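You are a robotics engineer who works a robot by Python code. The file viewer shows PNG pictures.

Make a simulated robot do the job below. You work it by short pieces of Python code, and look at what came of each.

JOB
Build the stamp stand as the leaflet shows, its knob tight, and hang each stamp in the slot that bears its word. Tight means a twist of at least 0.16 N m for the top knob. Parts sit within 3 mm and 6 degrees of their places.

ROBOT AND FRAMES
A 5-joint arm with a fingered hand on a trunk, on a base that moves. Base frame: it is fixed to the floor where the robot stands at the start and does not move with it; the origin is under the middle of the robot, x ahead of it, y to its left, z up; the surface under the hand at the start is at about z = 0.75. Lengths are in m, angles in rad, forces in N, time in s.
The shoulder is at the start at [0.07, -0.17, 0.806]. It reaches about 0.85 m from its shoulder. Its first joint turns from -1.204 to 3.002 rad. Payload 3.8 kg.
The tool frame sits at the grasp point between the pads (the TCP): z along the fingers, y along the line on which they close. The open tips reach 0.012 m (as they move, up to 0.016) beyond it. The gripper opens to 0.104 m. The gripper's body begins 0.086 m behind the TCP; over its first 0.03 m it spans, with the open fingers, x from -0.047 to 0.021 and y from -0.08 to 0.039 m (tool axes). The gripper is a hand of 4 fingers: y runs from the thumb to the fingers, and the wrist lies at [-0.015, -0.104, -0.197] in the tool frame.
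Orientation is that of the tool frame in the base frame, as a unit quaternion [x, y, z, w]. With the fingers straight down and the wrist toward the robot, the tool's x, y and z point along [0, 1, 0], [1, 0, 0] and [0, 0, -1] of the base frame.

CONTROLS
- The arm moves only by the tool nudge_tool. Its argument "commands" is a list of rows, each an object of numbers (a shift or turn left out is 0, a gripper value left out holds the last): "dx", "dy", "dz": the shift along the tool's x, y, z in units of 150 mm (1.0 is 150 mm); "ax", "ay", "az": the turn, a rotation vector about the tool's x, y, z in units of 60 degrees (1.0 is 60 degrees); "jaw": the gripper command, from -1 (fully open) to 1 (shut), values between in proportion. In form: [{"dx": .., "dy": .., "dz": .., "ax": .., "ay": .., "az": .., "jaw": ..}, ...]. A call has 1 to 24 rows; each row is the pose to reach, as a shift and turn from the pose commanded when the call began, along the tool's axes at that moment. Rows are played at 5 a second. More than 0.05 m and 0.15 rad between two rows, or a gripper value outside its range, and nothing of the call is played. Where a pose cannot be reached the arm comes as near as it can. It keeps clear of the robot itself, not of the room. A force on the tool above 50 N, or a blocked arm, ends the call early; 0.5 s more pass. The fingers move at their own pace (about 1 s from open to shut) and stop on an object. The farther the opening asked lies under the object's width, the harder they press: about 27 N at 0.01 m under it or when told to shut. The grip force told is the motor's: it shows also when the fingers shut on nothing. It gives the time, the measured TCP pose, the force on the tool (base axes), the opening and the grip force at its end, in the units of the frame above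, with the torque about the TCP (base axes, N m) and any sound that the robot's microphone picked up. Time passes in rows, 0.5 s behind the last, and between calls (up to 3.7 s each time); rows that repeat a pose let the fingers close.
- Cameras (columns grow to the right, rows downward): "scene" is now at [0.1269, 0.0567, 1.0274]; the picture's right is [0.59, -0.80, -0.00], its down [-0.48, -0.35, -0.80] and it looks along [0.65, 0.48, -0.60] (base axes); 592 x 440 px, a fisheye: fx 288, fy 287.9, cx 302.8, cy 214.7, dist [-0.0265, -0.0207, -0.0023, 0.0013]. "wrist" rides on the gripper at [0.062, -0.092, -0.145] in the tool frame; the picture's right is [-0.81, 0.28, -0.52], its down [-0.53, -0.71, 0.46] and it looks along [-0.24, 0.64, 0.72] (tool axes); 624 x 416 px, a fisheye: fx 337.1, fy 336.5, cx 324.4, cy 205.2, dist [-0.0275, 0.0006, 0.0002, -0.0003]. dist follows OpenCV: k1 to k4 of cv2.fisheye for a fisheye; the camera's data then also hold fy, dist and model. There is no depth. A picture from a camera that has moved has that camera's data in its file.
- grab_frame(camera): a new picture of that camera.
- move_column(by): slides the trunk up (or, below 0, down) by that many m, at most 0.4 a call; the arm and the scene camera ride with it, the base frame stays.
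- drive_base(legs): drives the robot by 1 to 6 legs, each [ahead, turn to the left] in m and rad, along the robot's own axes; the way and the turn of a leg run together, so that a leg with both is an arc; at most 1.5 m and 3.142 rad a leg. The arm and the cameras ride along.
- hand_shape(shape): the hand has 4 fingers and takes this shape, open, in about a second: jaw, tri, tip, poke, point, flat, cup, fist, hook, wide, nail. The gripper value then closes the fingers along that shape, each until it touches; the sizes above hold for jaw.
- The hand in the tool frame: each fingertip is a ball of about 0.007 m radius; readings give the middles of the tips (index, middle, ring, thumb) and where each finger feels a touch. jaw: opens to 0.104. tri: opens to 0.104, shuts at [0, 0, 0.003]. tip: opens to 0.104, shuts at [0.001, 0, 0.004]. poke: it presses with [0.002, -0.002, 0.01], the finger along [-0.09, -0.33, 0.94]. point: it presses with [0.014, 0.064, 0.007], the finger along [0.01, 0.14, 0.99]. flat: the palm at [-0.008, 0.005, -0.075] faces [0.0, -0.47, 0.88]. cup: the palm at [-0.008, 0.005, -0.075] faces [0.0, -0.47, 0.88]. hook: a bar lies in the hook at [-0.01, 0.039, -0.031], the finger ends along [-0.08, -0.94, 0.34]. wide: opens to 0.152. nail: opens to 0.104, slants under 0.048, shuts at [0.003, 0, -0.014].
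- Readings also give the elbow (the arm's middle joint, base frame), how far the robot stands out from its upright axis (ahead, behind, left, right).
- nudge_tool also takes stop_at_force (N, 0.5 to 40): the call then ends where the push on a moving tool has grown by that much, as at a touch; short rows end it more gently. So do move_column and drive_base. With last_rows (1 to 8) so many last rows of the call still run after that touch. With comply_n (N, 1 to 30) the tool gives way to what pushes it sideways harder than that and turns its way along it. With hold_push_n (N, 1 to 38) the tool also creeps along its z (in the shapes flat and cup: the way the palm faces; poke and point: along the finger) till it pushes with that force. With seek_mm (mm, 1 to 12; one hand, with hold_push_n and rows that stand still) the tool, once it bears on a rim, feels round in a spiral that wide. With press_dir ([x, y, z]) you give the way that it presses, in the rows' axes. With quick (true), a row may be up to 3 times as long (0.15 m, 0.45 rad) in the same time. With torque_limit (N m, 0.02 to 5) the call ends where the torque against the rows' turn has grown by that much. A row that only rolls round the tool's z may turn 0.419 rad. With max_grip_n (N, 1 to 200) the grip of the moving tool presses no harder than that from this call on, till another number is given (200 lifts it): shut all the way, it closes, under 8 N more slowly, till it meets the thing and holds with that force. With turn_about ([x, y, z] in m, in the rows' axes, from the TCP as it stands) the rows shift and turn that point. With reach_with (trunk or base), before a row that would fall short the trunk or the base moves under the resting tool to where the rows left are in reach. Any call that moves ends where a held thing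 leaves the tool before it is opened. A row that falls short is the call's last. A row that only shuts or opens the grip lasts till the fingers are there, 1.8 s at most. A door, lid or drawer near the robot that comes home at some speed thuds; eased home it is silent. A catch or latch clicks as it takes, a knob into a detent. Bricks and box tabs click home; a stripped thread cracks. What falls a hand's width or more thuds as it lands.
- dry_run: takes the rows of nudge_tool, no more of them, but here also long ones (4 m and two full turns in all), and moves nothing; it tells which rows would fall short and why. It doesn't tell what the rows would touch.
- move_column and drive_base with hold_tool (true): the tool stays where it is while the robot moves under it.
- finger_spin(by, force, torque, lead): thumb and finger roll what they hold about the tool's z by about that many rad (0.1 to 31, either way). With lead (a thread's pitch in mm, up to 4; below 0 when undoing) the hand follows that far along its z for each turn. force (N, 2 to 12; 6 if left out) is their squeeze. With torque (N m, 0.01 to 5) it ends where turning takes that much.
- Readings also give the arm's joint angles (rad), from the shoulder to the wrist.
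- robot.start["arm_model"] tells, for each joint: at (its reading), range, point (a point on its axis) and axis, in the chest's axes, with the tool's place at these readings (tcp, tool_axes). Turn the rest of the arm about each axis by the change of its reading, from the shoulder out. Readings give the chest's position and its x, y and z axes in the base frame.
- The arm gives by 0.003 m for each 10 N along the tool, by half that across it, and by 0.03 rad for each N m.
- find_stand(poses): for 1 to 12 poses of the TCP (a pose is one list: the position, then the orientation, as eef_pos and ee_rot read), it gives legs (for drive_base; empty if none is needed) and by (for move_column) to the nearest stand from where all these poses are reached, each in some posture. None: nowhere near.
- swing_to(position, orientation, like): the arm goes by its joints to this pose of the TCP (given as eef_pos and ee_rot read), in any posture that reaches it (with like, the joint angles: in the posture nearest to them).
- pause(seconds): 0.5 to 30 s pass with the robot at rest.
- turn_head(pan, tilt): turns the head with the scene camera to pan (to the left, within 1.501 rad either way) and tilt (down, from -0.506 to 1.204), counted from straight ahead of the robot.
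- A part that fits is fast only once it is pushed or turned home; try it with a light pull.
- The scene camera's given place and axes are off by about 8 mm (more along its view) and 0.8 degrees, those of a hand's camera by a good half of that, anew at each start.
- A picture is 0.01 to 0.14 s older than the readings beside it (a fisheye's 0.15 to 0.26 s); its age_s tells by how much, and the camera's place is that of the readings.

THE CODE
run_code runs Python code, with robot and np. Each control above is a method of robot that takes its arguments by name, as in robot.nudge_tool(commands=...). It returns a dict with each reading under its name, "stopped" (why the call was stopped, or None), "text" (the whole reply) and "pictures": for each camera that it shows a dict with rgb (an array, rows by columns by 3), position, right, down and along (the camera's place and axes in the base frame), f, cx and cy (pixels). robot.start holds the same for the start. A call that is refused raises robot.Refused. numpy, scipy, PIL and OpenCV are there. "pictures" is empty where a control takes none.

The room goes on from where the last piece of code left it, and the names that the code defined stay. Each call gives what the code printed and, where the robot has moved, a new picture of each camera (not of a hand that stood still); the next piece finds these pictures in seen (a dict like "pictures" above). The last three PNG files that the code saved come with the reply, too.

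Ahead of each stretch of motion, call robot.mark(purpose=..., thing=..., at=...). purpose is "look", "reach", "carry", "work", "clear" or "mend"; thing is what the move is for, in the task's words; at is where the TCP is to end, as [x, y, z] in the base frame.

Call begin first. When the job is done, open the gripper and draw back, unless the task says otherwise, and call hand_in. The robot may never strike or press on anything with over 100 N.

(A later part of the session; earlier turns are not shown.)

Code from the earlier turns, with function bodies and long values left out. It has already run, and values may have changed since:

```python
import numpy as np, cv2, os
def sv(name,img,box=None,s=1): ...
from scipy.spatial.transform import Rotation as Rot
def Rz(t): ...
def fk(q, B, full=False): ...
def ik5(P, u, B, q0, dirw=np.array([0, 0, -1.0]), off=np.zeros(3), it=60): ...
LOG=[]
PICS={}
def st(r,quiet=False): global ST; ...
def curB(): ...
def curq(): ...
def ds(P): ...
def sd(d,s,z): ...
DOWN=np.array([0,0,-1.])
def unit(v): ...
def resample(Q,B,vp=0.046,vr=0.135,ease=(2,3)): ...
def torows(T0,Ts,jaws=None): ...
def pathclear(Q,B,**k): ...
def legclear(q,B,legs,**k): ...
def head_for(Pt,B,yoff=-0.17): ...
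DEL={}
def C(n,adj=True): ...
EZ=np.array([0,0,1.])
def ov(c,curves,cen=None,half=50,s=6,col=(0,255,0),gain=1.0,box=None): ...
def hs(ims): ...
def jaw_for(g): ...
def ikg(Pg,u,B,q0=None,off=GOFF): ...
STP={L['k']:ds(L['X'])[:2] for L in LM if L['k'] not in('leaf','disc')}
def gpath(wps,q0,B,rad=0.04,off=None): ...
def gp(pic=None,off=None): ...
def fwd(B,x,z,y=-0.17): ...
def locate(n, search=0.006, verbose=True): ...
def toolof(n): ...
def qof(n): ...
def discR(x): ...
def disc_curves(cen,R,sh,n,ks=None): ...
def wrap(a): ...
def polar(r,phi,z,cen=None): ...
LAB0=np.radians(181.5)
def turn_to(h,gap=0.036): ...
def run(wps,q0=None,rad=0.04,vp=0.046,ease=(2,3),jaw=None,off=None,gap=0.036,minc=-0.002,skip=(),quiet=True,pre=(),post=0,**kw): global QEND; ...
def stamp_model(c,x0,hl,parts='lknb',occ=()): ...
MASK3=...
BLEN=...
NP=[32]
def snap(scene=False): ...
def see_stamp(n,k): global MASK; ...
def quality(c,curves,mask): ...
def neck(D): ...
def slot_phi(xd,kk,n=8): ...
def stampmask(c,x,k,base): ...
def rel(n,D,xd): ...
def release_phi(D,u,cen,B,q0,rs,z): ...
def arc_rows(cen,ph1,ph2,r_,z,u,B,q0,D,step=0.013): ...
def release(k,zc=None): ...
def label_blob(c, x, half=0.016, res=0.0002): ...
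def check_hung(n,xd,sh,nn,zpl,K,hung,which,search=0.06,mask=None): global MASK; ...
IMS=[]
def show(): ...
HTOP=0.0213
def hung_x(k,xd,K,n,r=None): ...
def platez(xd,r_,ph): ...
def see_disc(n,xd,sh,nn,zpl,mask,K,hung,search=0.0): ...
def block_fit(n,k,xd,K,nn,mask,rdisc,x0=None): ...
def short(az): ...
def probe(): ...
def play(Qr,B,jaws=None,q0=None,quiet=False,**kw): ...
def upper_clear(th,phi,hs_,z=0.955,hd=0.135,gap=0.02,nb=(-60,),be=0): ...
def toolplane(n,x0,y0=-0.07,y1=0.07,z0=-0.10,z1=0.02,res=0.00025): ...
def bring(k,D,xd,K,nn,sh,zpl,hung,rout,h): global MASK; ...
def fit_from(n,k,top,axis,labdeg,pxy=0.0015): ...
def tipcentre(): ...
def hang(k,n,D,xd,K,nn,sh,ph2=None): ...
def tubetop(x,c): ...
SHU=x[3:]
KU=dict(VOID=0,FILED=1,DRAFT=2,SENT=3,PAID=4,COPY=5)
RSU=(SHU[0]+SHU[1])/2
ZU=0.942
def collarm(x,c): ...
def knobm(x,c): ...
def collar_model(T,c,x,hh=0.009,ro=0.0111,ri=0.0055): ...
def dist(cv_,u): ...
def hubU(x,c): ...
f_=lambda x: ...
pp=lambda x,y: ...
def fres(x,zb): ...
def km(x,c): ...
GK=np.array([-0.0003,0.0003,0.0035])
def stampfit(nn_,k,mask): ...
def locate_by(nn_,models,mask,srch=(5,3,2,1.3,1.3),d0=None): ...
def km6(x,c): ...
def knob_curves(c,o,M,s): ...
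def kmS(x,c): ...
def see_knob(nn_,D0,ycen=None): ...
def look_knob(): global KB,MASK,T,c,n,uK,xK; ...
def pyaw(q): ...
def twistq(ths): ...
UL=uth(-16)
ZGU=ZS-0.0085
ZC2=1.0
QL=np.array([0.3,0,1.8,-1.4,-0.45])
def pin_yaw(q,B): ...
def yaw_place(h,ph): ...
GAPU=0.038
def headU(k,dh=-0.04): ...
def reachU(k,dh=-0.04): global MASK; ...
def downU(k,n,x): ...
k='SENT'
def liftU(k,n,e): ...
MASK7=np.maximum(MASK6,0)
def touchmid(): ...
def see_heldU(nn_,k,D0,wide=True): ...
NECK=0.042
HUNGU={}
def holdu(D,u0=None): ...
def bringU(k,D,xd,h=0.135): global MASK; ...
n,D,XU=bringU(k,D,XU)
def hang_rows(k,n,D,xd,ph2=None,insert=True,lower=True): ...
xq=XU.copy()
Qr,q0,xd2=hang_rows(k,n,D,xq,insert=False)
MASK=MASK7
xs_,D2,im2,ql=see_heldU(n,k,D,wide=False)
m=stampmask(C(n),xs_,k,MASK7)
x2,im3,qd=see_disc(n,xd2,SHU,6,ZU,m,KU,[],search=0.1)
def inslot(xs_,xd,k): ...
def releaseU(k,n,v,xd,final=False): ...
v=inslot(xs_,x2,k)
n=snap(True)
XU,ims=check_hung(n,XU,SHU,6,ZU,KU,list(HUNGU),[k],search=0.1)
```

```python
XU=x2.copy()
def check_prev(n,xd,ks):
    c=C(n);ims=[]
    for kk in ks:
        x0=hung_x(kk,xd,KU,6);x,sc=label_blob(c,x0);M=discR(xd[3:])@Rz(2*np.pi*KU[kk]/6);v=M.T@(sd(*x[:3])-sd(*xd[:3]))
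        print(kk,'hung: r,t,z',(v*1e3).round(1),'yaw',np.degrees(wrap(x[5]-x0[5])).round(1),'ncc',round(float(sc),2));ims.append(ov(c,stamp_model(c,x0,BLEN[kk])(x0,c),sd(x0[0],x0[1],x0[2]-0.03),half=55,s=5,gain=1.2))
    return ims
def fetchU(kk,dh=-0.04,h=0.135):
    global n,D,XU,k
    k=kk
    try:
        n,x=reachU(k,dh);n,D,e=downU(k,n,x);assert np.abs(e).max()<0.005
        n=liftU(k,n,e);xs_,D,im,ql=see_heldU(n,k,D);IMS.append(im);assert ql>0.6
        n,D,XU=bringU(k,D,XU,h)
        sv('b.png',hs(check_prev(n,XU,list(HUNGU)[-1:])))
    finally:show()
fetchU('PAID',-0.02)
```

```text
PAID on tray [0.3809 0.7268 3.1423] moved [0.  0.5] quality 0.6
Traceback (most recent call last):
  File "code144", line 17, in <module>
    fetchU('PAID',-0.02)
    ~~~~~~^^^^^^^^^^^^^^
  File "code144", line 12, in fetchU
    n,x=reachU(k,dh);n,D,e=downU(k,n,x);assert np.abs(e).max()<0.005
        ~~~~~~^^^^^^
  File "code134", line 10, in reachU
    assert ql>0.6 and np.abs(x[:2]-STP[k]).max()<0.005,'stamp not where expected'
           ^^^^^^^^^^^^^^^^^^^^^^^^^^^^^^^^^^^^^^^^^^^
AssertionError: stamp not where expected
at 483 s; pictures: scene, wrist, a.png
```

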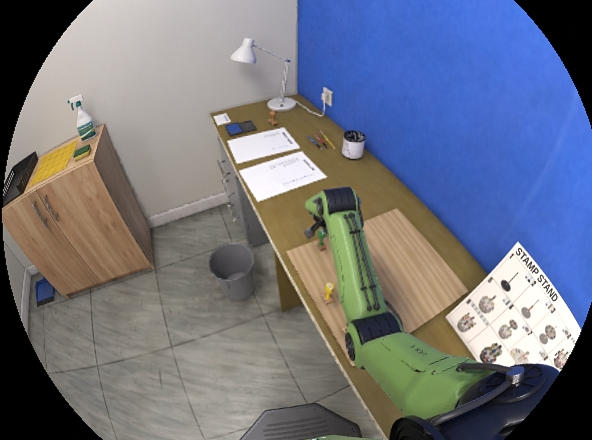

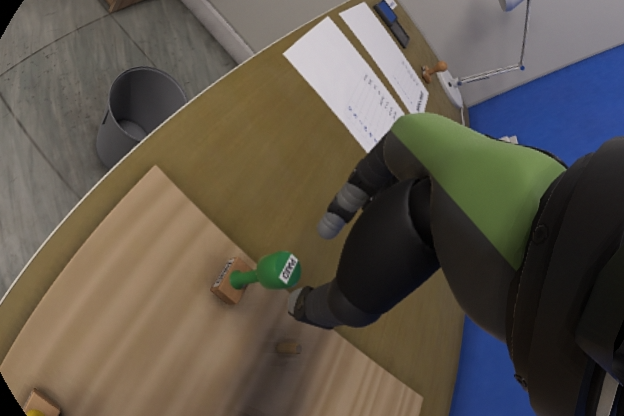

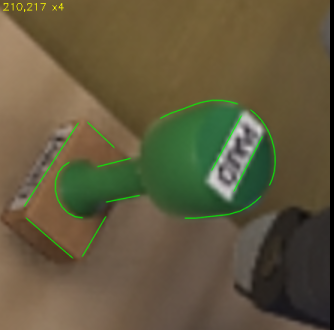

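```python
def reachU(k,dh=-0.04):
    global MASK
    G=sd(*STP[k],ZGU);robot.mark(purpose='reach',thing='stamp '+k,at=[float(v) for v in G])
    turn_to(headU(k,dh),0.04);g=gp(off=GK);mid=G+0.085*EZ+0.2*np.r_[(g-G)[:2],0]
    r=run([(mid,UL),(G+0.032*EZ,UL)],rad=0.05,off=GK,gap=GAPU,ease=(2,4));assert not r['stopped']
    n=snap();x,im1=see_stamp(n,k);IMS[:]=[im1];c=C(n);ql=quality(c,stamp_model(c,x,BLEN[k])(x,c),MASK3)
    assert ql>0.45 and np.abs(x[:2]-STP[k]).max()<0.005,'stamp not where expected'
    return n,x
def contU(kk,n_,x,h=0.135):
    global n,D,XU,k
    k=kk
    try:
        n,D,e=downU(k,n_,x);assert np.abs(e).max()<0.005
        n=liftU(k,n,e);xs_,D,im,ql=see_heldU(n,k,D);IMS.append(im);assert ql>0.55
        n,D,XU=bringU(k,D,XU,h)
        sv('b.png',hs(check_prev(n,XU,list(HUNGU)[-1:])))
    finally:show()
def fetchU(kk,dh=-0.04,h=0.135):
    try:n_,x=reachU(kk,dh)
    except AssertionError:show();raise
    contU(kk,n_,x,h)
n='W%d'%(NP[0]-1);x,_=see_stamp(n,'PAID');contU('PAID',n,x)
```

```text
PAID on tray [0.3809 0.7268 3.1415] moved [0.  0.5] quality 0.59
PAID on tray [0.3784 0.7255 3.1638] moved [-2.5 -0.8] quality 0.6
pinch point off [-0.  -1.4 -0.3] -> [-0.1 -1.3 -0.1] axis [-0.27   0.003 -0.963]
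grip 0.0197 6.8 [[0.0003, 0.0108, 0.0048], None, None, [0.0011, -0.0131, 0.0029]] 485.8
lift 0.0195 7.6 None [[-0.0002, 0.011, 0.0045], None, None, [-0.0006, -0.013, 0.0035]]
PAID held: pinch [-1.2  0. ] tips [-0.2 -1.2] depth 9.5 axis [-0.275  0.015 -0.961] q 0.85
PAID held: pinch [-2.   0.2] tips [ 0.2 -1. ] depth 8.8 axis [-0.273 -0.002 -0.962] q 0.72
disc [ 0.7336 -0.2053  0.9419 -0.0063  0.004  -1.5353] deg -88.0 quality 1.0
neck r 0.0992 phi 151.8 dz 0.0004 slot 152.0 [-0.0029  0.0007 -0.0015  0.0006 -0.0003 -0.0039]
SENT hung: r,t,z [59.2  0.5 21.3] yaw 3.0 ncc 0.89
at 493 s; pictures: scene, wrist, b.png, a.png
```

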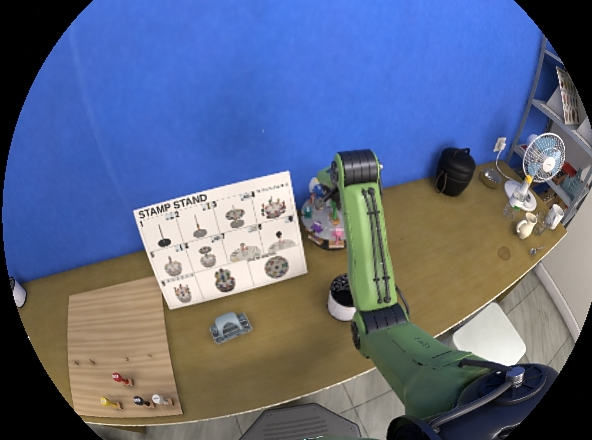

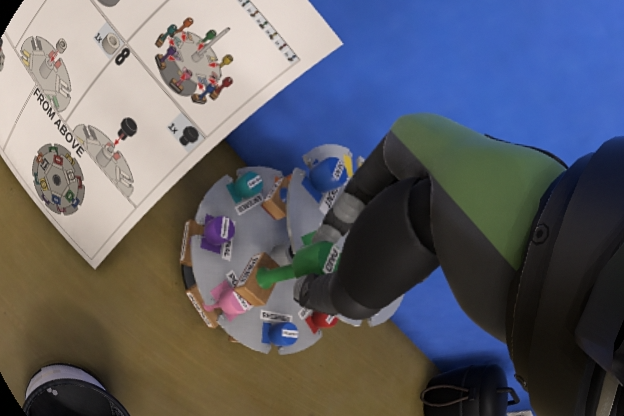

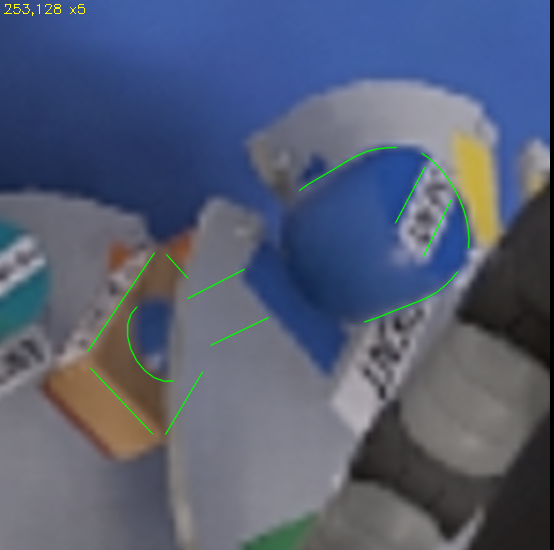

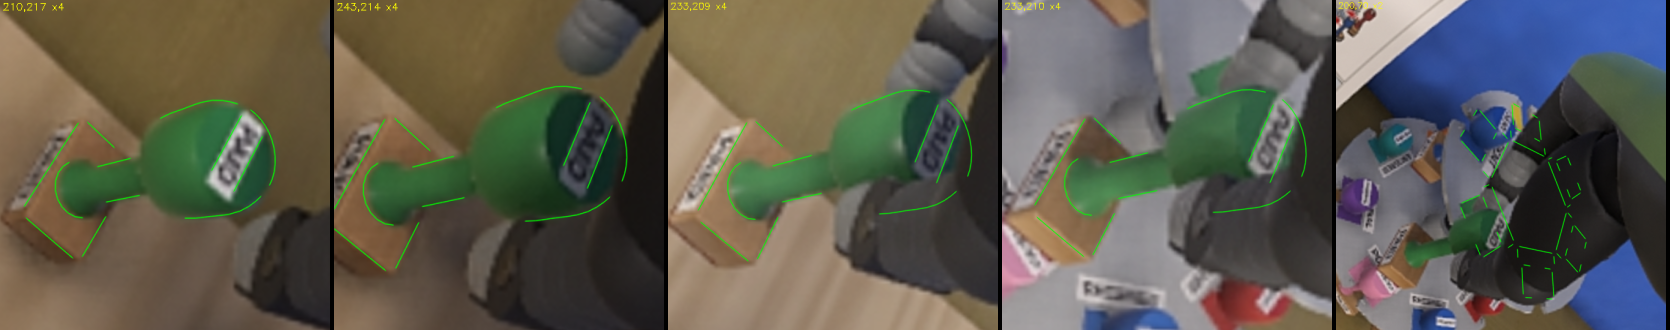

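```python
def hangU(off=1.5):
    global n,XU,MASK,v
    B=curB();q0=qof(n);u=unit(-D[1][:,2]);ph2=release_phi(D,u,XU[:2],B,q0,RSU,ZU)+np.radians(off)
    Qr,q0,xd2=hang_rows(k,n,D,XU,ph2=ph2)
    r=play(Qr,B,q0=q0,quiet=True,stop_at_force=4);print(r['ft_force'],r['finger_gap'],r['clock']);assert not r['stopped']
    n=snap();MASK=MASK7;locate(n,verbose=False);xs_,D2,im2,ql=see_heldU(n,k,D,wide=False);m=stampmask(C(n),xs_,k,MASK7)
    x2,im3,qd=see_disc(n,xd2,SHU,6,ZU,m,KU,list(HUNGU),search=0.1);v=inslot(xs_,x2,k);IMS[:]=[im2,ov(C(n),disc_curves(sd(*x2[:3]),discR(x2[3:]),SHU,6),box=(220,200,470,416),s=2)];show()
    assert qd>0.5 and abs(v[0]-RSU)<0.004 and abs(v[1])<0.003 and -0.003<v[2]<0.006
    XU=x2
hangU()
releaseU(k,n,v,XU);print('next slot',np.degrees(slot_phi(XU,(KU[k]+1)%6,6)).round(1))
```

```text
rows 17 152 -> 98 low 0.0192 {'leaf': 0.023, 'rod': 0.034, 'knob': 0.014}
[-0.3, 0.4, 0.6] 0.0201 498.5
PAID held: pinch [-0.9  0. ] tips [ 0.4 -1.1] depth 10.0 axis [-0.32  -0.004 -0.947] q 0.51
disc [ 0.733  -0.2054  0.9422 -0.027   0.0104 -2.5082] deg -143.7 quality 0.82
PAID seat r,t,z [60.   0.7  3.8] yaw -2.2 tilt 2.9
set in -0.2 -2.0
released 0.0381 None 502.3
next slot 156.3
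at 502 s; pictures: scene, wrist, a.png
```

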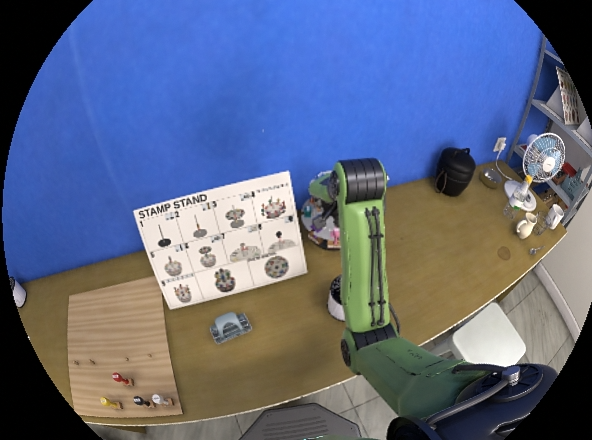

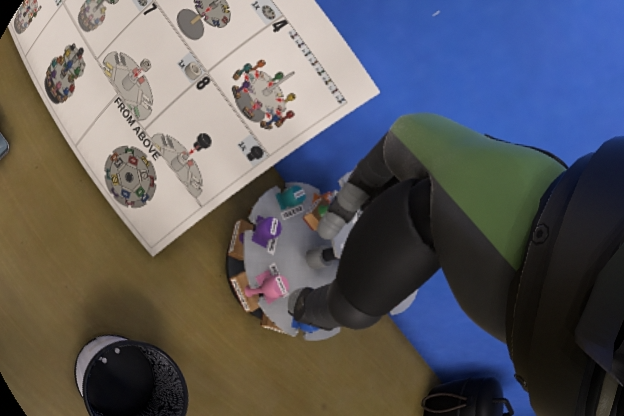

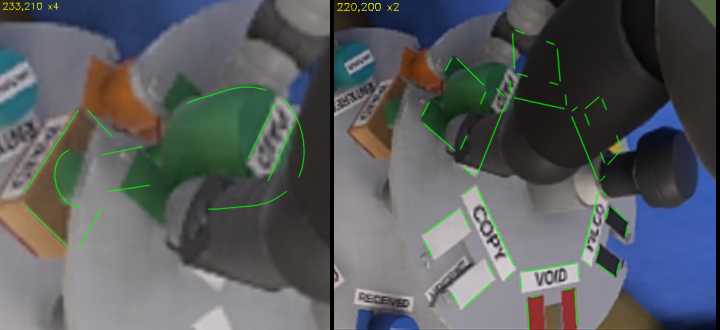

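```python
fetchU('COPY',-0.05,0.21)
```

```text
Traceback (most recent call last):
  File "code145", line 19, in fetchU
    try:n_,x=reachU(kk,dh)
             ~~~~~~^^^^^^^
  File "code145", line 5, in reachU
    r=run([(mid,UL),(G+0.032*EZ,UL)],rad=0.05,off=GK,gap=GAPU,ease=(2,4));assert not r['stopped']
  File "code58", line 11, in run
    Q=gpath(wps,q0,B,rad=rad,off=off);cl=pathclear(Q,B,gap=gap,skip=skip);assert min(list(cl.values())+[1])>minc,cl
  File "code27", line 10, in gpath
    if e>3e-4: raise RuntimeError('no ik at %s err %.4f q %s'%(ds(w[:3]),e,q))
               ^^^^^^^^^^^^^^^^^^^^^^^^^^^^^^^^^^^^^^^^^^^^^^^^^^^^^^^^^^^^^^^
RuntimeError: no ik at [0.3384 0.422  0.8979] err 0.0007 q [-0.1778 -0.0621  2.4833 -1.6135 -0.5395]
at 506 s; pictures: scene, wrist
```

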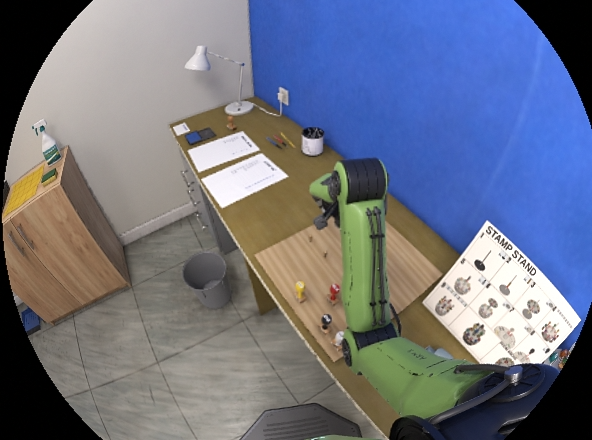

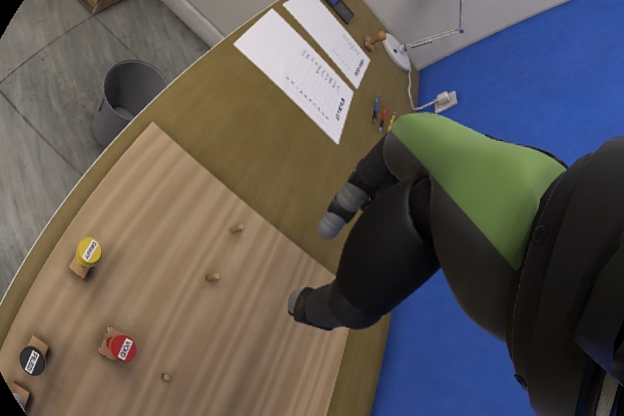

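```python
B=curB();print(B,ST['trunk travel left (down, up)'])
for dz in(0,0.04,0.07):
    b=B.copy();b[3]+=dz;o=[]
    for kk in('COPY','FILED'):
        for z in(ZGU,ZGU+0.032,ZGU+0.06,ZGU+0.09):
            q,e=ik5(sd(*STP[kk],z),UL,b,QL,off=GK);o.append((round(float(q[2]),2),round(float(e),4)))
    b[2]=0.17;q,e=ik5(polar(RSU,np.radians(95),0.955),UL,b,np.array([0.8,0,1.3,-1.4,-0.45]),off=GK)
    print(dz,o,'place',q.round(2),e<1e-4,np.degrees(pin_yaw(q,b)).round(1))
```

```text
[0.0148 0.1341 1.4873 1.2656] [-0.718, 0.222]
0 [(2.37, 0.0), (2.47, 0.0), (2.48, 0.0288), (2.48, 0.0628), (2.25, 0.0), (2.34, 0.0), (2.41, 0.0), (2.48, 0.0)] place [ 0.77  0.02  1.3  -1.37 -0.42] True 11.0
0.04 [(2.25, 0.0), (2.35, 0.0), (2.43, 0.0), (2.48, 0.0165), (2.13, 0.0), (2.23, 0.0), (2.31, 0.0), (2.39, 0.0)] place [ 0.73  0.02  1.23 -1.27 -0.42] True 11.1
0.07 [(2.14, 0.0), (2.25, 0.0), (2.34, 0.0), (2.43, 0.0), (2.04, 0.0), (2.14, 0.0), (2.22, 0.0), (2.31, 0.0)] place [ 0.7   0.02  1.17 -1.18 -0.42] True 11.1
at 506 s; pictures: none, as the robot has not moved
```

```python
r=st(robot.move_column(by=0.08));assert not r['stopped']
k='COPY';G=sd(*STP[k],ZGU);g=gp(off=GK);mid=G+0.085*EZ+0.2*np.r_[(g-G)[:2],0];print(probe())
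r=run([(mid,UL),(G+0.032*EZ,UL)],rad=0.05,off=GK,gap=GAPU,ease=(2,4));assert not r['stopped']
n=snap();x,im1=see_stamp(n,k);IMS[:]=[im1];show();print(DEL.get(n))
```

```text
t 507.8 stop None p [0.23, 0.6803, 1.083] F [0.0, 0.6, -0.1] T [0.0, -0.03, -0.02] gap 0.0381 gf 0.0 q [ 0.511 -0.005  2.009 -1.831 -0.452] B [0.0147 0.1348 1.487  1.3459]
[ 0.062 -0.062]
COPY on tray [0.3224 0.3896 3.1312] moved [0.2 1.4] quality 0.68
[ 0.0006  0.0004 -0.0005 -0.      0.0005  0.0001]
at 510 s; pictures: scene, wrist, a.png
```

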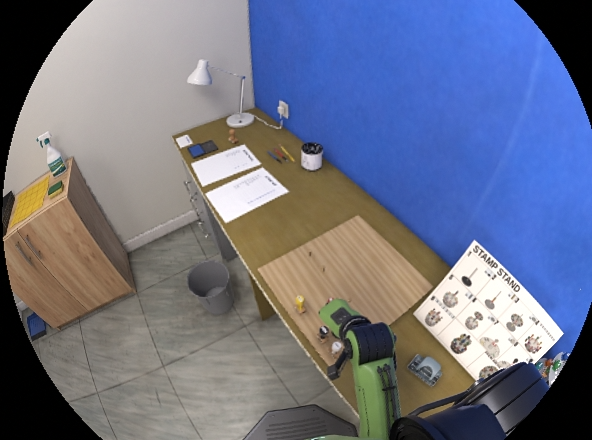

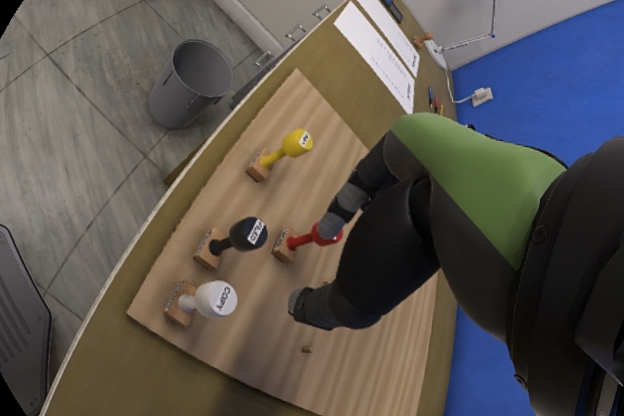

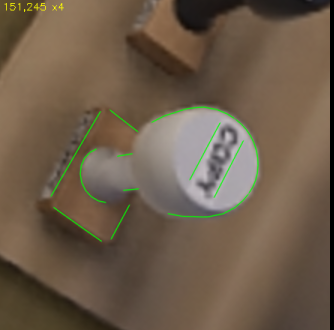

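```python
print(ST['text']);print(ds(gp(off=GK)),ds(G+0.032*EZ),QEND,curq())
```

```text
clock: 509.7
eef_pos: [0.2019, 0.4949, 0.8938]
ee_rot: [-0.153, 0.978, 0.022, 0.138]
ft_force: [-0.6, 1.5, 0.8]
wrist_torque: [0.01, 0.0, -0.01]
finger_gap: 0.0381
finger_force: 0.1
shape: tip
fingertips: [[-0.0005, 0.0256, 0.0044], [-0.009, -0.0045, -0.0481], [-0.0253, -0.0074, -0.0552], [-0.0003, -0.0269, 0.0029]]
joint angles: [-0.333, -0.056, 0.0, 2.264, 0.0, -1.234, -0.525]
elbow: [0.1624, 0.1071, 1.0165]
out of reach, approached as far as the arm can: row 7 (row 7: the arm would meet the robot's body; short by 0.012 m and 0.0 rad)
joints allow a turn about the tool's z of: [0.0, 0.0]
trunk travel left (down, up): [-0.798, 0.142]
robot x, y, heading: [0.0162, 0.1336, 1.488]
stands out: [0.418, 0.272, 0.309, 0.309]
chest position: [0.0146, 0.135, 1.3459]
chest axes: [[0.0837, 0.9965, -0.0004], [-0.9965, 0.0837, 0.0001], [0.0001, 0.0004, 1.0]]
head pan, tilt: [-0.199, 0.799]
[0.3365 0.4167 0.8911] [0.3222 0.3882 0.8567] [-0.4567 -0.0683  2.2199 -1.0689 -0.5397] [-0.333 -0.056  2.264 -1.234 -0.525]
at 510 s; pictures: none, as the robot has not moved
```

```python
B=curB();ps=[]
for z in(0,0.032,0.09):
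    q=ikg(G+z*EZ,UL,B,QL,GK);P,R=fk(q,B);ps.append([float(v) for v in np.r_[P,Rot.from_matrix(R).as_quat()]])
print(robot.find_stand(poses=ps)['text'])
for back in(0.05,0.08):
    b=B.copy();b[:2]-=back*np.array([np.cos(B[2]),np.sin(B[2])]);o=[]
    for h in(0.2,0.27,0.34):
        bp=b.copy();bp[2]=h;q=ikg(polar(RSU,np.radians(100),0.955),UL,bp,np.array([0.8,0,1.3,-1.4,-0.45]),GK);o.append((h,np.degrees(pin_yaw(q,bp)).round(1),q.round(2)))
    print(back,o);yp=np.radians(o[1][1])
    for kk in('COPY','VOID','FILED','DRAFT'):
        P_=sd(*STP[kk],ZGU);h0=head_for(P_,b)[0];oo=[]
        for dh in(-0.15,-0.05,0.1):
            bb=b.copy();bb[2]=h0+dh;q=ikg(P_,UL,bb,QL,GK);oo.append((dh,round(float(np.degrees(LAB0+yp-pin_yaw(q,bb))),1),q[:3].round(2)))
        print(' ',kk,round(h0,2),oo)
print([(l['joint angles'][:2],l['chest position'][2]) for l in LOG if l['joint angles'][0]<-0.12])
cs=PICS['S115'] if 'S115' in PICS else None
print([k_ for k_ in PICS if k_.startswith('S')][-4:])
```

```text
legs: [[-0.075, 0.0]]
by: 0.0
0.05 [(0.2, np.float64(16.3), array([ 0.7 , -0.02,  1.13, -1.14, -0.46])), (0.27, np.float64(13.5), array([ 0.66,  0.06,  1.2 , -1.17, -0.37])), (0.34, np.float64(10.4), array([ 0.62,  0.14,  1.27, -1.21, -0.27]))]
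  COPY 1.53 [(-0.15, 103.7, array([-0.26, -0.17,  1.96])), (-0.05, 103.9, array([-0.3 , -0.06,  2.01])), (0.1, 103.2, array([-0.38,  0.11,  2.06]))]
  VOID 1.48 [(-0.15, 103.3, array([ 0.14, -0.16,  1.54])), (-0.05, 105.4, array([ 0.1 , -0.06,  1.61])), (0.1, 108.4, array([0.03, 0.1 , 1.69]))]
  FILED 1.57 [(-0.15, 99.8, array([-0.13, -0.17,  1.85])), (-0.05, 100.8, array([-0.17, -0.06,  1.89])), (0.1, 101.6, array([-0.25,  0.11,  1.96]))]
  DRAFT 1.64 [(-0.15, 94.2, array([ 0.16, -0.16,  1.53])), (-0.05, 96.4, array([ 0.11, -0.06,  1.59])), (0.1, 99.4, array([0.04, 0.1 , 1.68]))]
0.08 [(0.2, np.float64(20.0), array([ 0.74, -0.06,  1.07, -1.11, -0.51])), (0.27, np.float64(17.4), array([ 0.7 ,  0.02,  1.15, -1.15, -0.43])), (0.34, np.float64(14.6), array([ 0.65,  0.09,  1.22, -1.18, -0.33]))]
  COPY 1.52 [(-0.15, 106.8, array([-0.17, -0.17,  1.89])), (-0.05, 107.6, array([-0.21, -0.06,  1.93])), (0.1, 108.0, array([-0.29,  0.11,  1.99]))]
  VOID 1.48 [(-0.15, 106.8, array([ 0.24, -0.15,  1.42])), (-0.05, 109.2, array([ 0.19, -0.06,  1.49])), (0.1, 112.6, array([0.11, 0.1 , 1.59]))]
  FILED 1.57 [(-0.15, 103.3, array([-0.04, -0.16,  1.75])), (-0.05, 104.8, array([-0.08, -0.06,  1.81])), (0.1, 106.5, array([-0.15,  0.11,  1.88]))]
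  DRAFT 1.63 [(-0.15, 98.3, array([ 0.25, -0.15,  1.4 ])), (-0.05, 100.6, array([ 0.21, -0.06,  1.47])), (0.1, 104.1, array([0.13, 0.1 , 1.57]))]
[([-0.159, 0.234], 1.2662), ([-0.208, 0.227], 1.2661), ([-0.131, -0.084], 1.2662), ([-0.168, -0.08], 1.2662), ([-0.333, -0.056], 1.3459)]
['S93', 'S104', 'S106', 'S115']
at 510 s; pictures: scene, wrist
```

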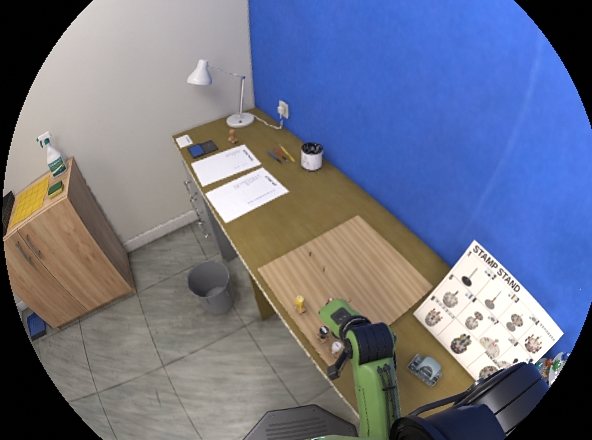

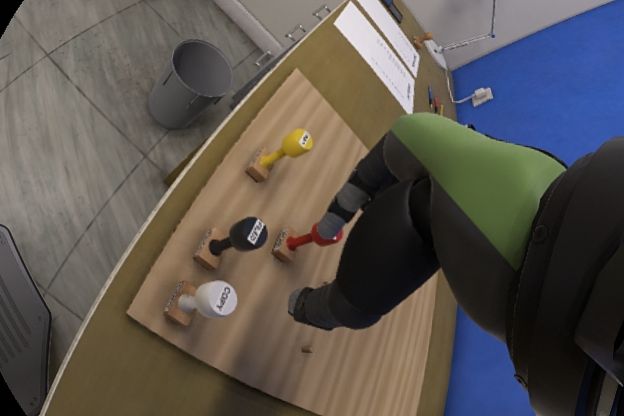

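```python
B=curB();print(legclear(curq(),B,[[-0.08,0]],gap=GAPU))
r=st(robot.drive_base(legs=[[-0.08,0]]));assert not r['stopped'];print(probe())
def short_(r): return [l for l in r['text'].split('\n') if 'out of reach' in l or 'short' in l]
g=gp(off=GK);r=run([(G+0.05*EZ+0.15*np.r_[(g-G)[:2],0],UL),(G+0.032*EZ,UL)],rad=0.02,off=GK,gap=GAPU,ease=(2,4),vp=0.03);assert not r['stopped'] and not short_(r)
n=snap();x,im1=see_stamp(n,k);IMS[:]=[im1];show();print(DEL.get(n),ds(gp(off=GK)),ds(G))
```

```text
{'stamps': 0.05}
t 511.3 stop None p [0.1943, 0.416, 0.8944] F [0.3, 0.1, 0.3] T [-0.01, 0.01, 0.01] gap 0.0381 gf 0.1 q [-0.332 -0.056  2.264 -1.237 -0.525] B [0.008  0.0558 1.4848 1.3453]
[ 0.073 -0.073]
COPY on tray [0.3225 0.3905 3.2012] moved [0.3 2.3] quality 0.68
[ 0.0015  0.0005  0.0001 -0.0004  0.0005  0.0002] [0.3218 0.3862 0.8573] [0.3222 0.3882 0.8247]
at 513 s; pictures: scene, wrist, a.png
```

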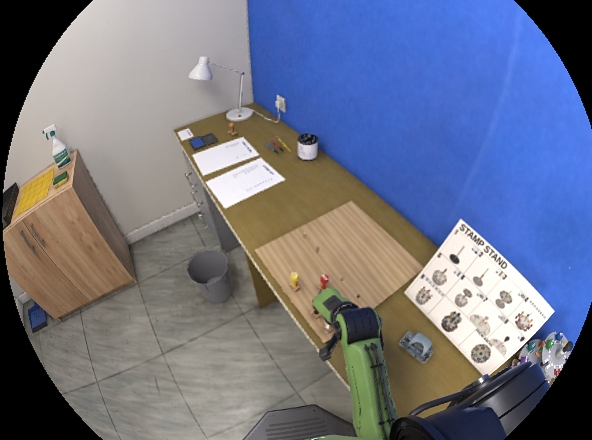

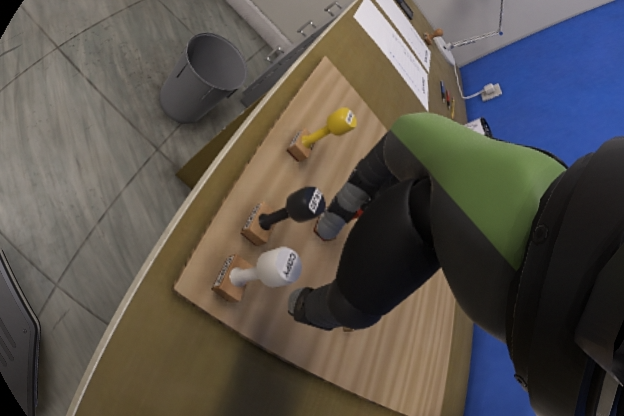

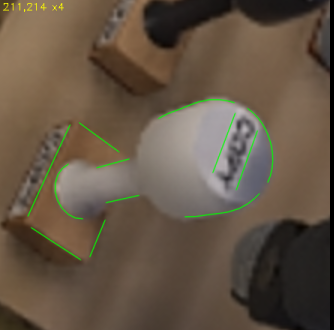

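```python
b=curB().copy();b[2]=0.33
for ph in(156,165):
    q=ikg(polar(RSU+0.002,np.radians(ph),0.974),UL,b,np.array([0.6,0,1.3,-1.2,-0.35]),GK);print(ph,q.round(2),pathclear([q],b,gap=0.021,skip=('discU',)))
q=ikg(polar(RSU,np.radians(104),0.954),UL,b,q,GK);print(q.round(2),pathclear([q],b,gap=0.038,skip=('discU',)))
_play0=play
def play(*a,**kw):
    r=_play0(*a,**kw);s=short_(r)
    if s:print(s);raise RuntimeError('fell short')
    return r
contU('COPY',n,x,0.33)
```

```text
156 [ 0.54  0.15  1.48 -1.34 -0.24] {'leaf': 0.075, 'rod': 0.032, 'knob': 0.011}
165 [ 0.53  0.17  1.49 -1.35 -0.22] {'rod': 0.028, 'knob': 0.011}
[ 0.65  0.08  1.23 -1.18 -0.34] {'leaf': 0.025, 'rod': 0.033, 'knob': 0.021}
COPY on tray [0.3227 0.39   3.1557] moved [0.5 1.8] quality 0.68
pinch point off [-0.8 -1.6 -0.1] -> [-0.8 -1.5  0.1] axis [-0.276  0.    -0.961]
grip 0.0211 6.7 [[0.0019, 0.0108, 0.0032], None, None, [0.0003, -0.0131, 0.0027]] 515.6
lift 0.0201 7.1 None [[0.002, 0.0106, 0.0032], None, None, [0.0008, -0.0133, 0.0033]]
COPY held: pinch [1.  0.3] tips [ 1.1 -0.9] depth 12.7 axis [-0.302  0.036 -0.953] q 0.75
COPY held: pinch [0.6 0.5] tips [ 0.8 -0.6] depth 12.7 axis [-0.301  0.038 -0.953] q 0.64
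disc [ 0.7336 -0.2056  0.942  -0.0335  0.0207 -2.5029] deg -143.4 quality 1.0
neck r 0.0996 phi 155.3 dz -0.0028 slot 156.6 [-0.0007 -0.0003 -0.0005  0.0009  0.0002 -0.0026]
PAID hung: r,t,z [59.3  0.8 21.3] yaw -7.0 ncc 0.9
at 523 s; pictures: scene, wrist, b.png, a.png
```

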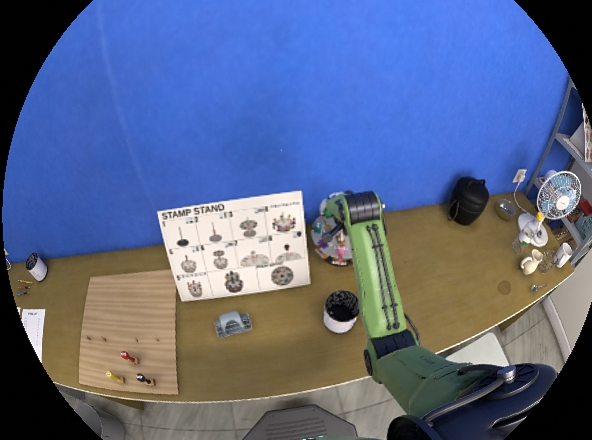

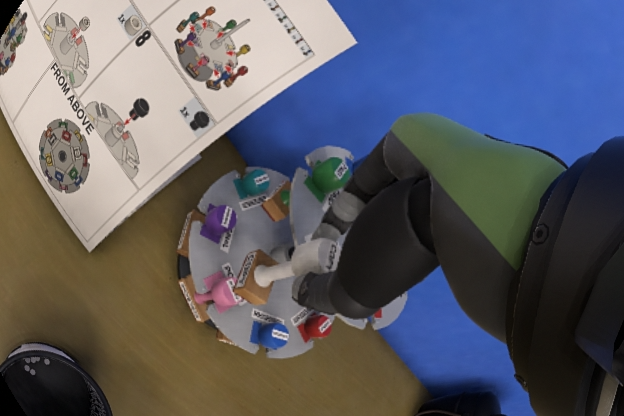

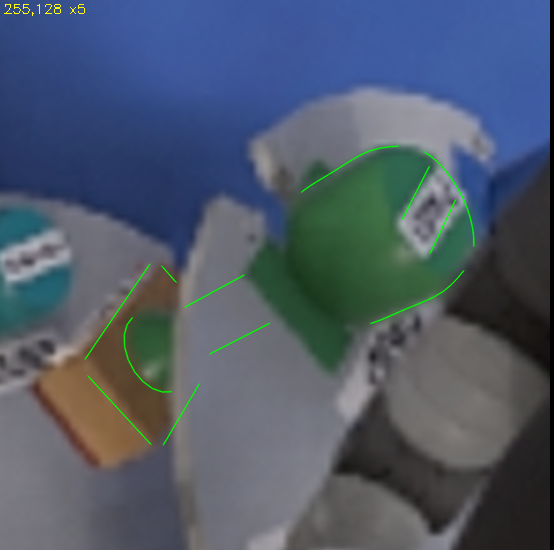

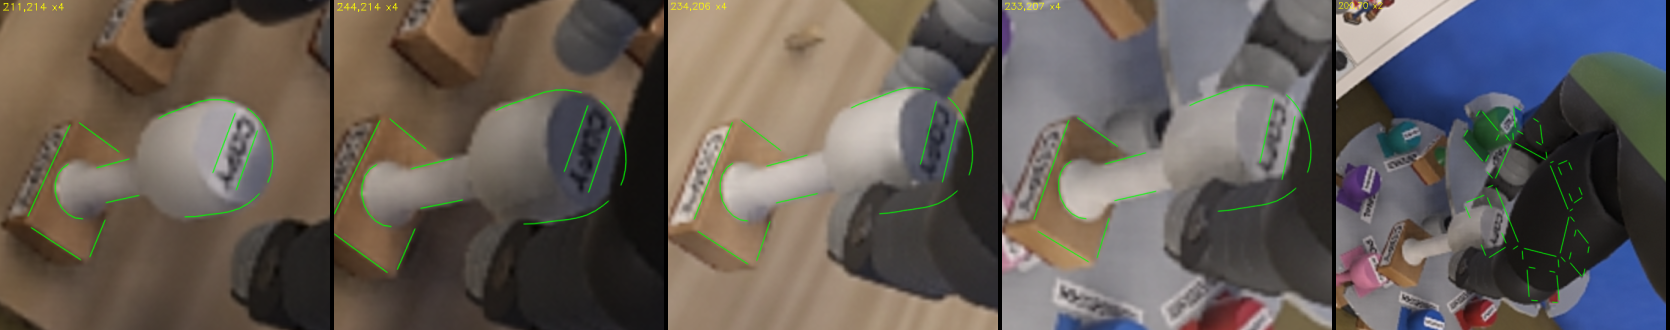

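```python
imb=block_fit(n,'PAID',XU,KU,6,MASK7,0.08);sv('c.png',imb)
hangU(0.5)
releaseU(k,n,v,XU);print('next slot',np.degrees(slot_phi(XU,(KU[k]+1)%6,6)).round(1))
```

```text
PAID block yaw -5.7 shift [ 1.  -0.2] q 0.86
rows 16 157 -> 112 low 0.0181 {'leaf': 0.029, 'rod': 0.031, 'knob': 0.013}
[-0.2, -0.4, 0.2] 0.0178 527.5
COPY held: pinch [0.6 0.6] tips [ 0.2 -0.9] depth 11.9 axis [-0.275  0.017 -0.961] q 0.25
disc [ 0.7333 -0.2056  0.942  -0.0294  0.0147 -3.3017] deg -189.2 quality 0.89
COPY seat r,t,z [57.   0.8  6.8] yaw -5.7 tilt 1.9
Traceback (most recent call last):
  File "code154", line 2, in <module>
    hangU(0.5)
    ~~~~~^^^^^
  File "code146", line 8, in hangU
    assert qd>0.5 and abs(v[0]-RSU)<0.004 and abs(v[1])<0.003 and -0.003<v[2]<0.006
           ^^^^^^^^^^^^^^^^^^^^^^^^^^^^^^^^^^^^^^^^^^^^^^^^^^^^^^^^^^^^^^^^^^^^^^^^
AssertionError
at 527 s; pictures: scene, wrist, c.png, a.png
```

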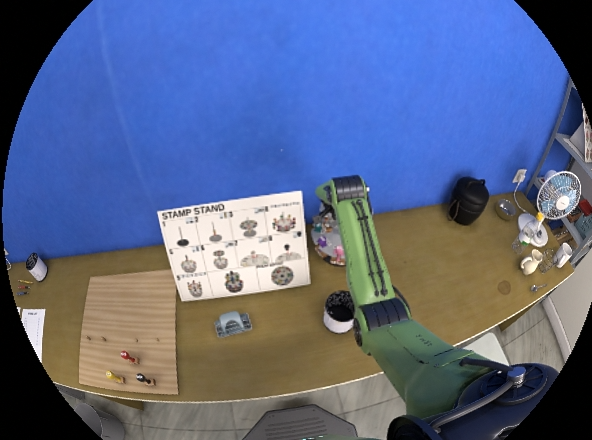

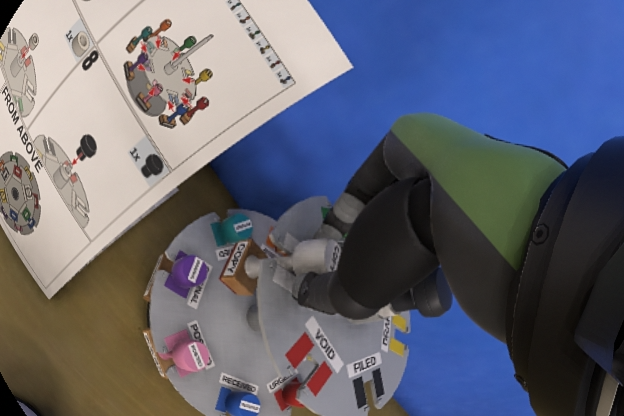

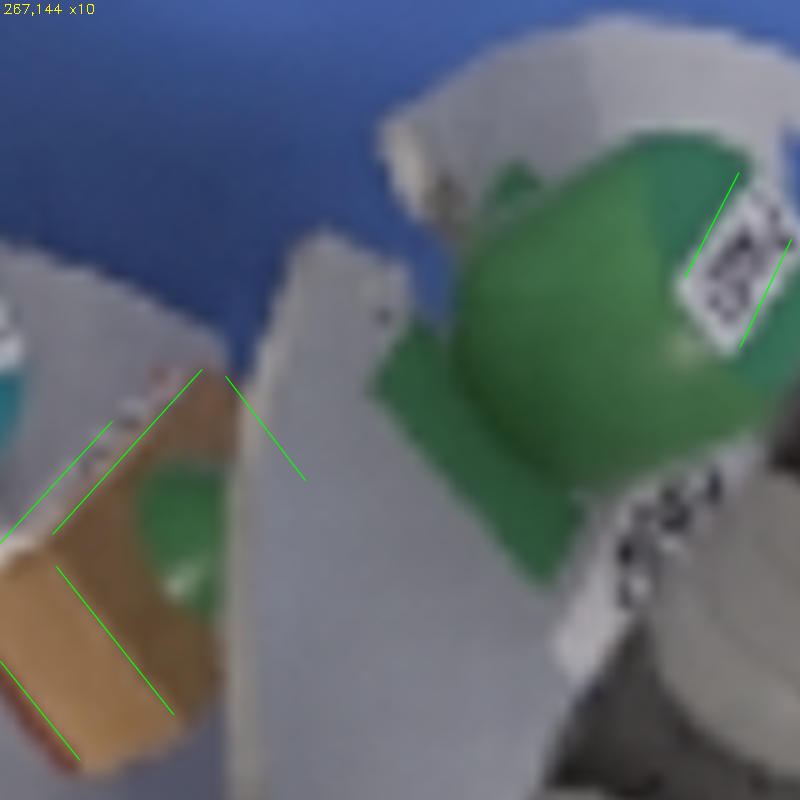

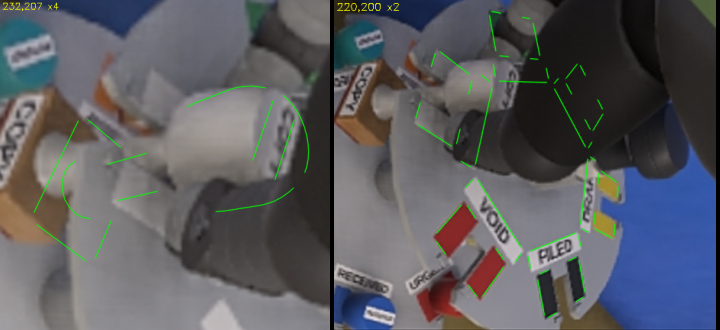

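```python
c=C(n);best=None
for ry in(0.08,0.14,0.2,0.26):
  for rx in(-0.06,0,0.06):
    M=Rot.from_rotvec([rx,ry,0]).as_matrix()@D[1];pc=D[0]-0.0127*D[1][:,2];D1=(pc+0.0127*M[:,2],M)
    import io,contextlib
    with contextlib.redirect_stdout(io.StringIO()):o_=see_heldU(n,k,D1,wide=False)
    if best is None or o_[3]>best[3]:best=o_
xs_,D2,im2,ql=best;print(D2[0],D2[1][:,2],ql)
m=stampmask(c,xs_,k,MASK7);xd2=XU.copy();xd2[5]=-3.3017
x2,im3,qd=see_disc(n,xd2,SHU,6,ZU,m,KU,list(HUNGU),search=0.02);v=inslot(xs_,x2,k)
M=discR(x2[3:])@Rz(2*np.pi*KU[k]/6);o,Ms=sd(*xs_[:3]),discR(xs_[3:6])
print('axis in slot frame',M.T@Ms[:,2],'top',(M.T@(o-sd(*x2[:3]))*1e3).round(1),'pinch',(M.T@(toolof(n)[0]+toolof(n)[1]@GK-sd(*x2[:3]))*1e3).round(1),ST['touch'],ST['fingertips'])
sv('a.png',hs([ov(c,[],box=(210,205,360,325),s=5,gain=1.0),ov(c,stamp_model(c,xs_,BLEN[k])(xs_,c),box=(210,205,360,325),s=5,gain=1.0)]))
```

```text
[-0.0052  0.0015 -0.0075] [-0.4917  0.0452 -0.8696] 0.53
disc [ 0.7333 -0.2056  0.9419 -0.0298  0.0149 -3.3017] deg -189.2 quality 0.89
COPY seat r,t,z [59.4  0.5  7.7] yaw 2.5 tilt 12.0
axis in slot frame [-0.2295  0.0341  0.9727] top [54.5  1.2 28.5] pinch [56.2  1.6 16.5] [[0.0014, 0.0113, 0.0034], None, None, [-0.0003, -0.0127, 0.0028]] [[-0.0001, 0.0161, 0.0044], [-0.0082, -0.0039, -0.058], [-0.0254, -0.0049, -0.0651], [-0.0002, -0.0185, 0.0032]]
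at 527 s; pictures: a.png
```

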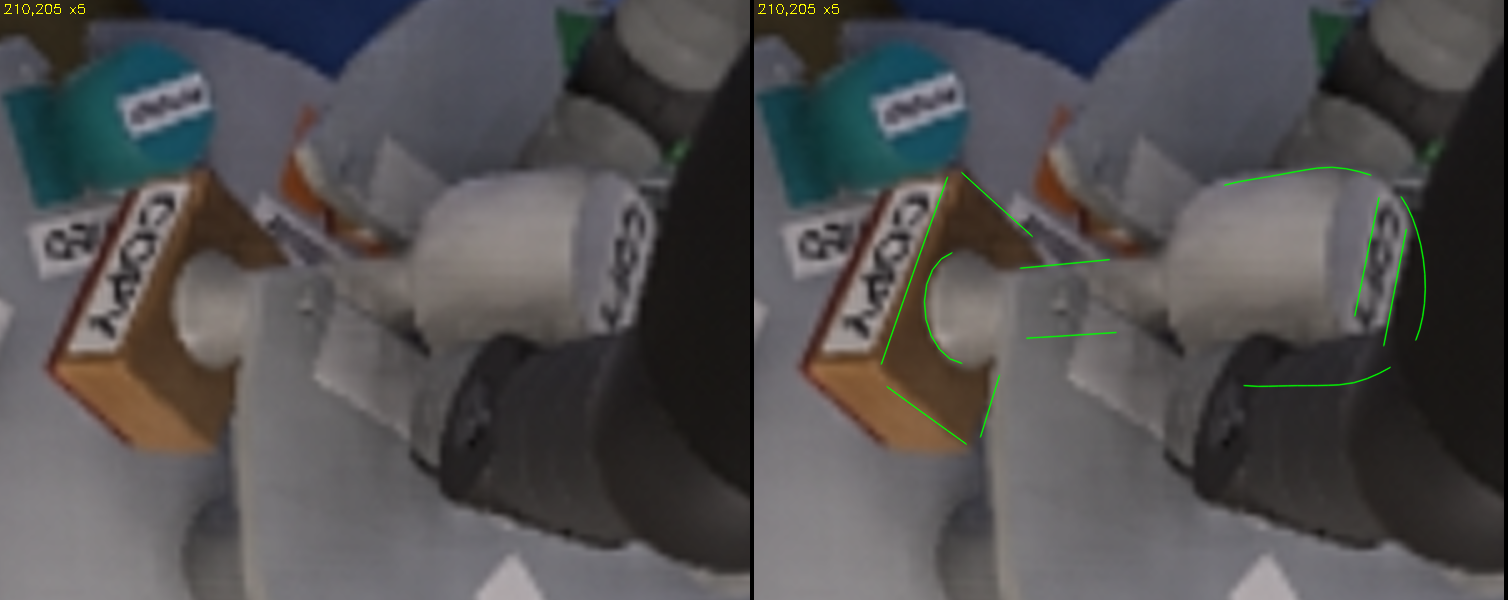

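```python
XU=x2.copy();B=curB();q0=qof(n);P,R=fk(q0,B);g=P+R@GK;u=R.T@DOWN;ph=slot_phi(XU,KU[k],6);er=sd(np.cos(ph),np.sin(ph),0)
Qr=np.array([ikg(g+a*er-b*EZ,u,B,q0,GK) for a,b in((0.0015,0.002),(0.002,0.0048))])
r=play(Qr,B,q0=q0,stop_at_force=2.5)
n=snap();MASK=MASK7;locate(n);c=C(n);xs_,D3,im2,ql=see_heldU(n,k,D2,wide=False);m=stampmask(c,xs_,k,MASK7)
x2,im3,qd=see_disc(n,XU,SHU,6,ZU,m,KU,list(HUNGU),search=0.02);v=inslot(xs_,x2,k)
M=discR(x2[3:])@Rz(2*np.pi*KU[k]/6);o,Ms=sd(*xs_[:3]),discR(xs_[3:6])
print('axis in slot frame',M.T@Ms[:,2],'pinch',(M.T@(toolof(n)[0]+toolof(n)[1]@GK-sd(*x2[:3]))*1e3).round(1))
sv('a.png',hs([ov(c,[],box=(210,205,360,325),s=5,gain=1.0),ov(c,stamp_model(c,xs_,BLEN[k])(xs_,c),box=(210,205,360,325),s=5,gain=1.0)]))
```

```text
t 528.4 stop None p [0.724, 0.0597, 0.9559] F [-0.7, 0.1, 2.0] T [0.01, -0.02, 0.01] gap 0.0182 gf 3.8 q [ 0.6    0.07   1.288 -1.148 -0.374] B [0.007  0.0555 0.3118 1.3463]
W127 15 marks [0.6 0.1 0.4 0.  0.1 0.6]
COPY held: pinch [1.7 0.1] tips [ 0.6 -1.4] depth 13.2 axis [-0.469  0.031 -0.882] q 0.55
disc [ 0.7333 -0.2056  0.9419 -0.0351 -0.0018 -3.2969] deg -188.9 quality 0.88
COPY seat r,t,z [60.7  0.6  4.5] yaw 3.8 tilt 10.6
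axis in slot frame [-0.2144  0.0366  0.9761] pinch [56.9  0.8 13. ]
at 528 s; pictures: scene, wrist, a.png
```

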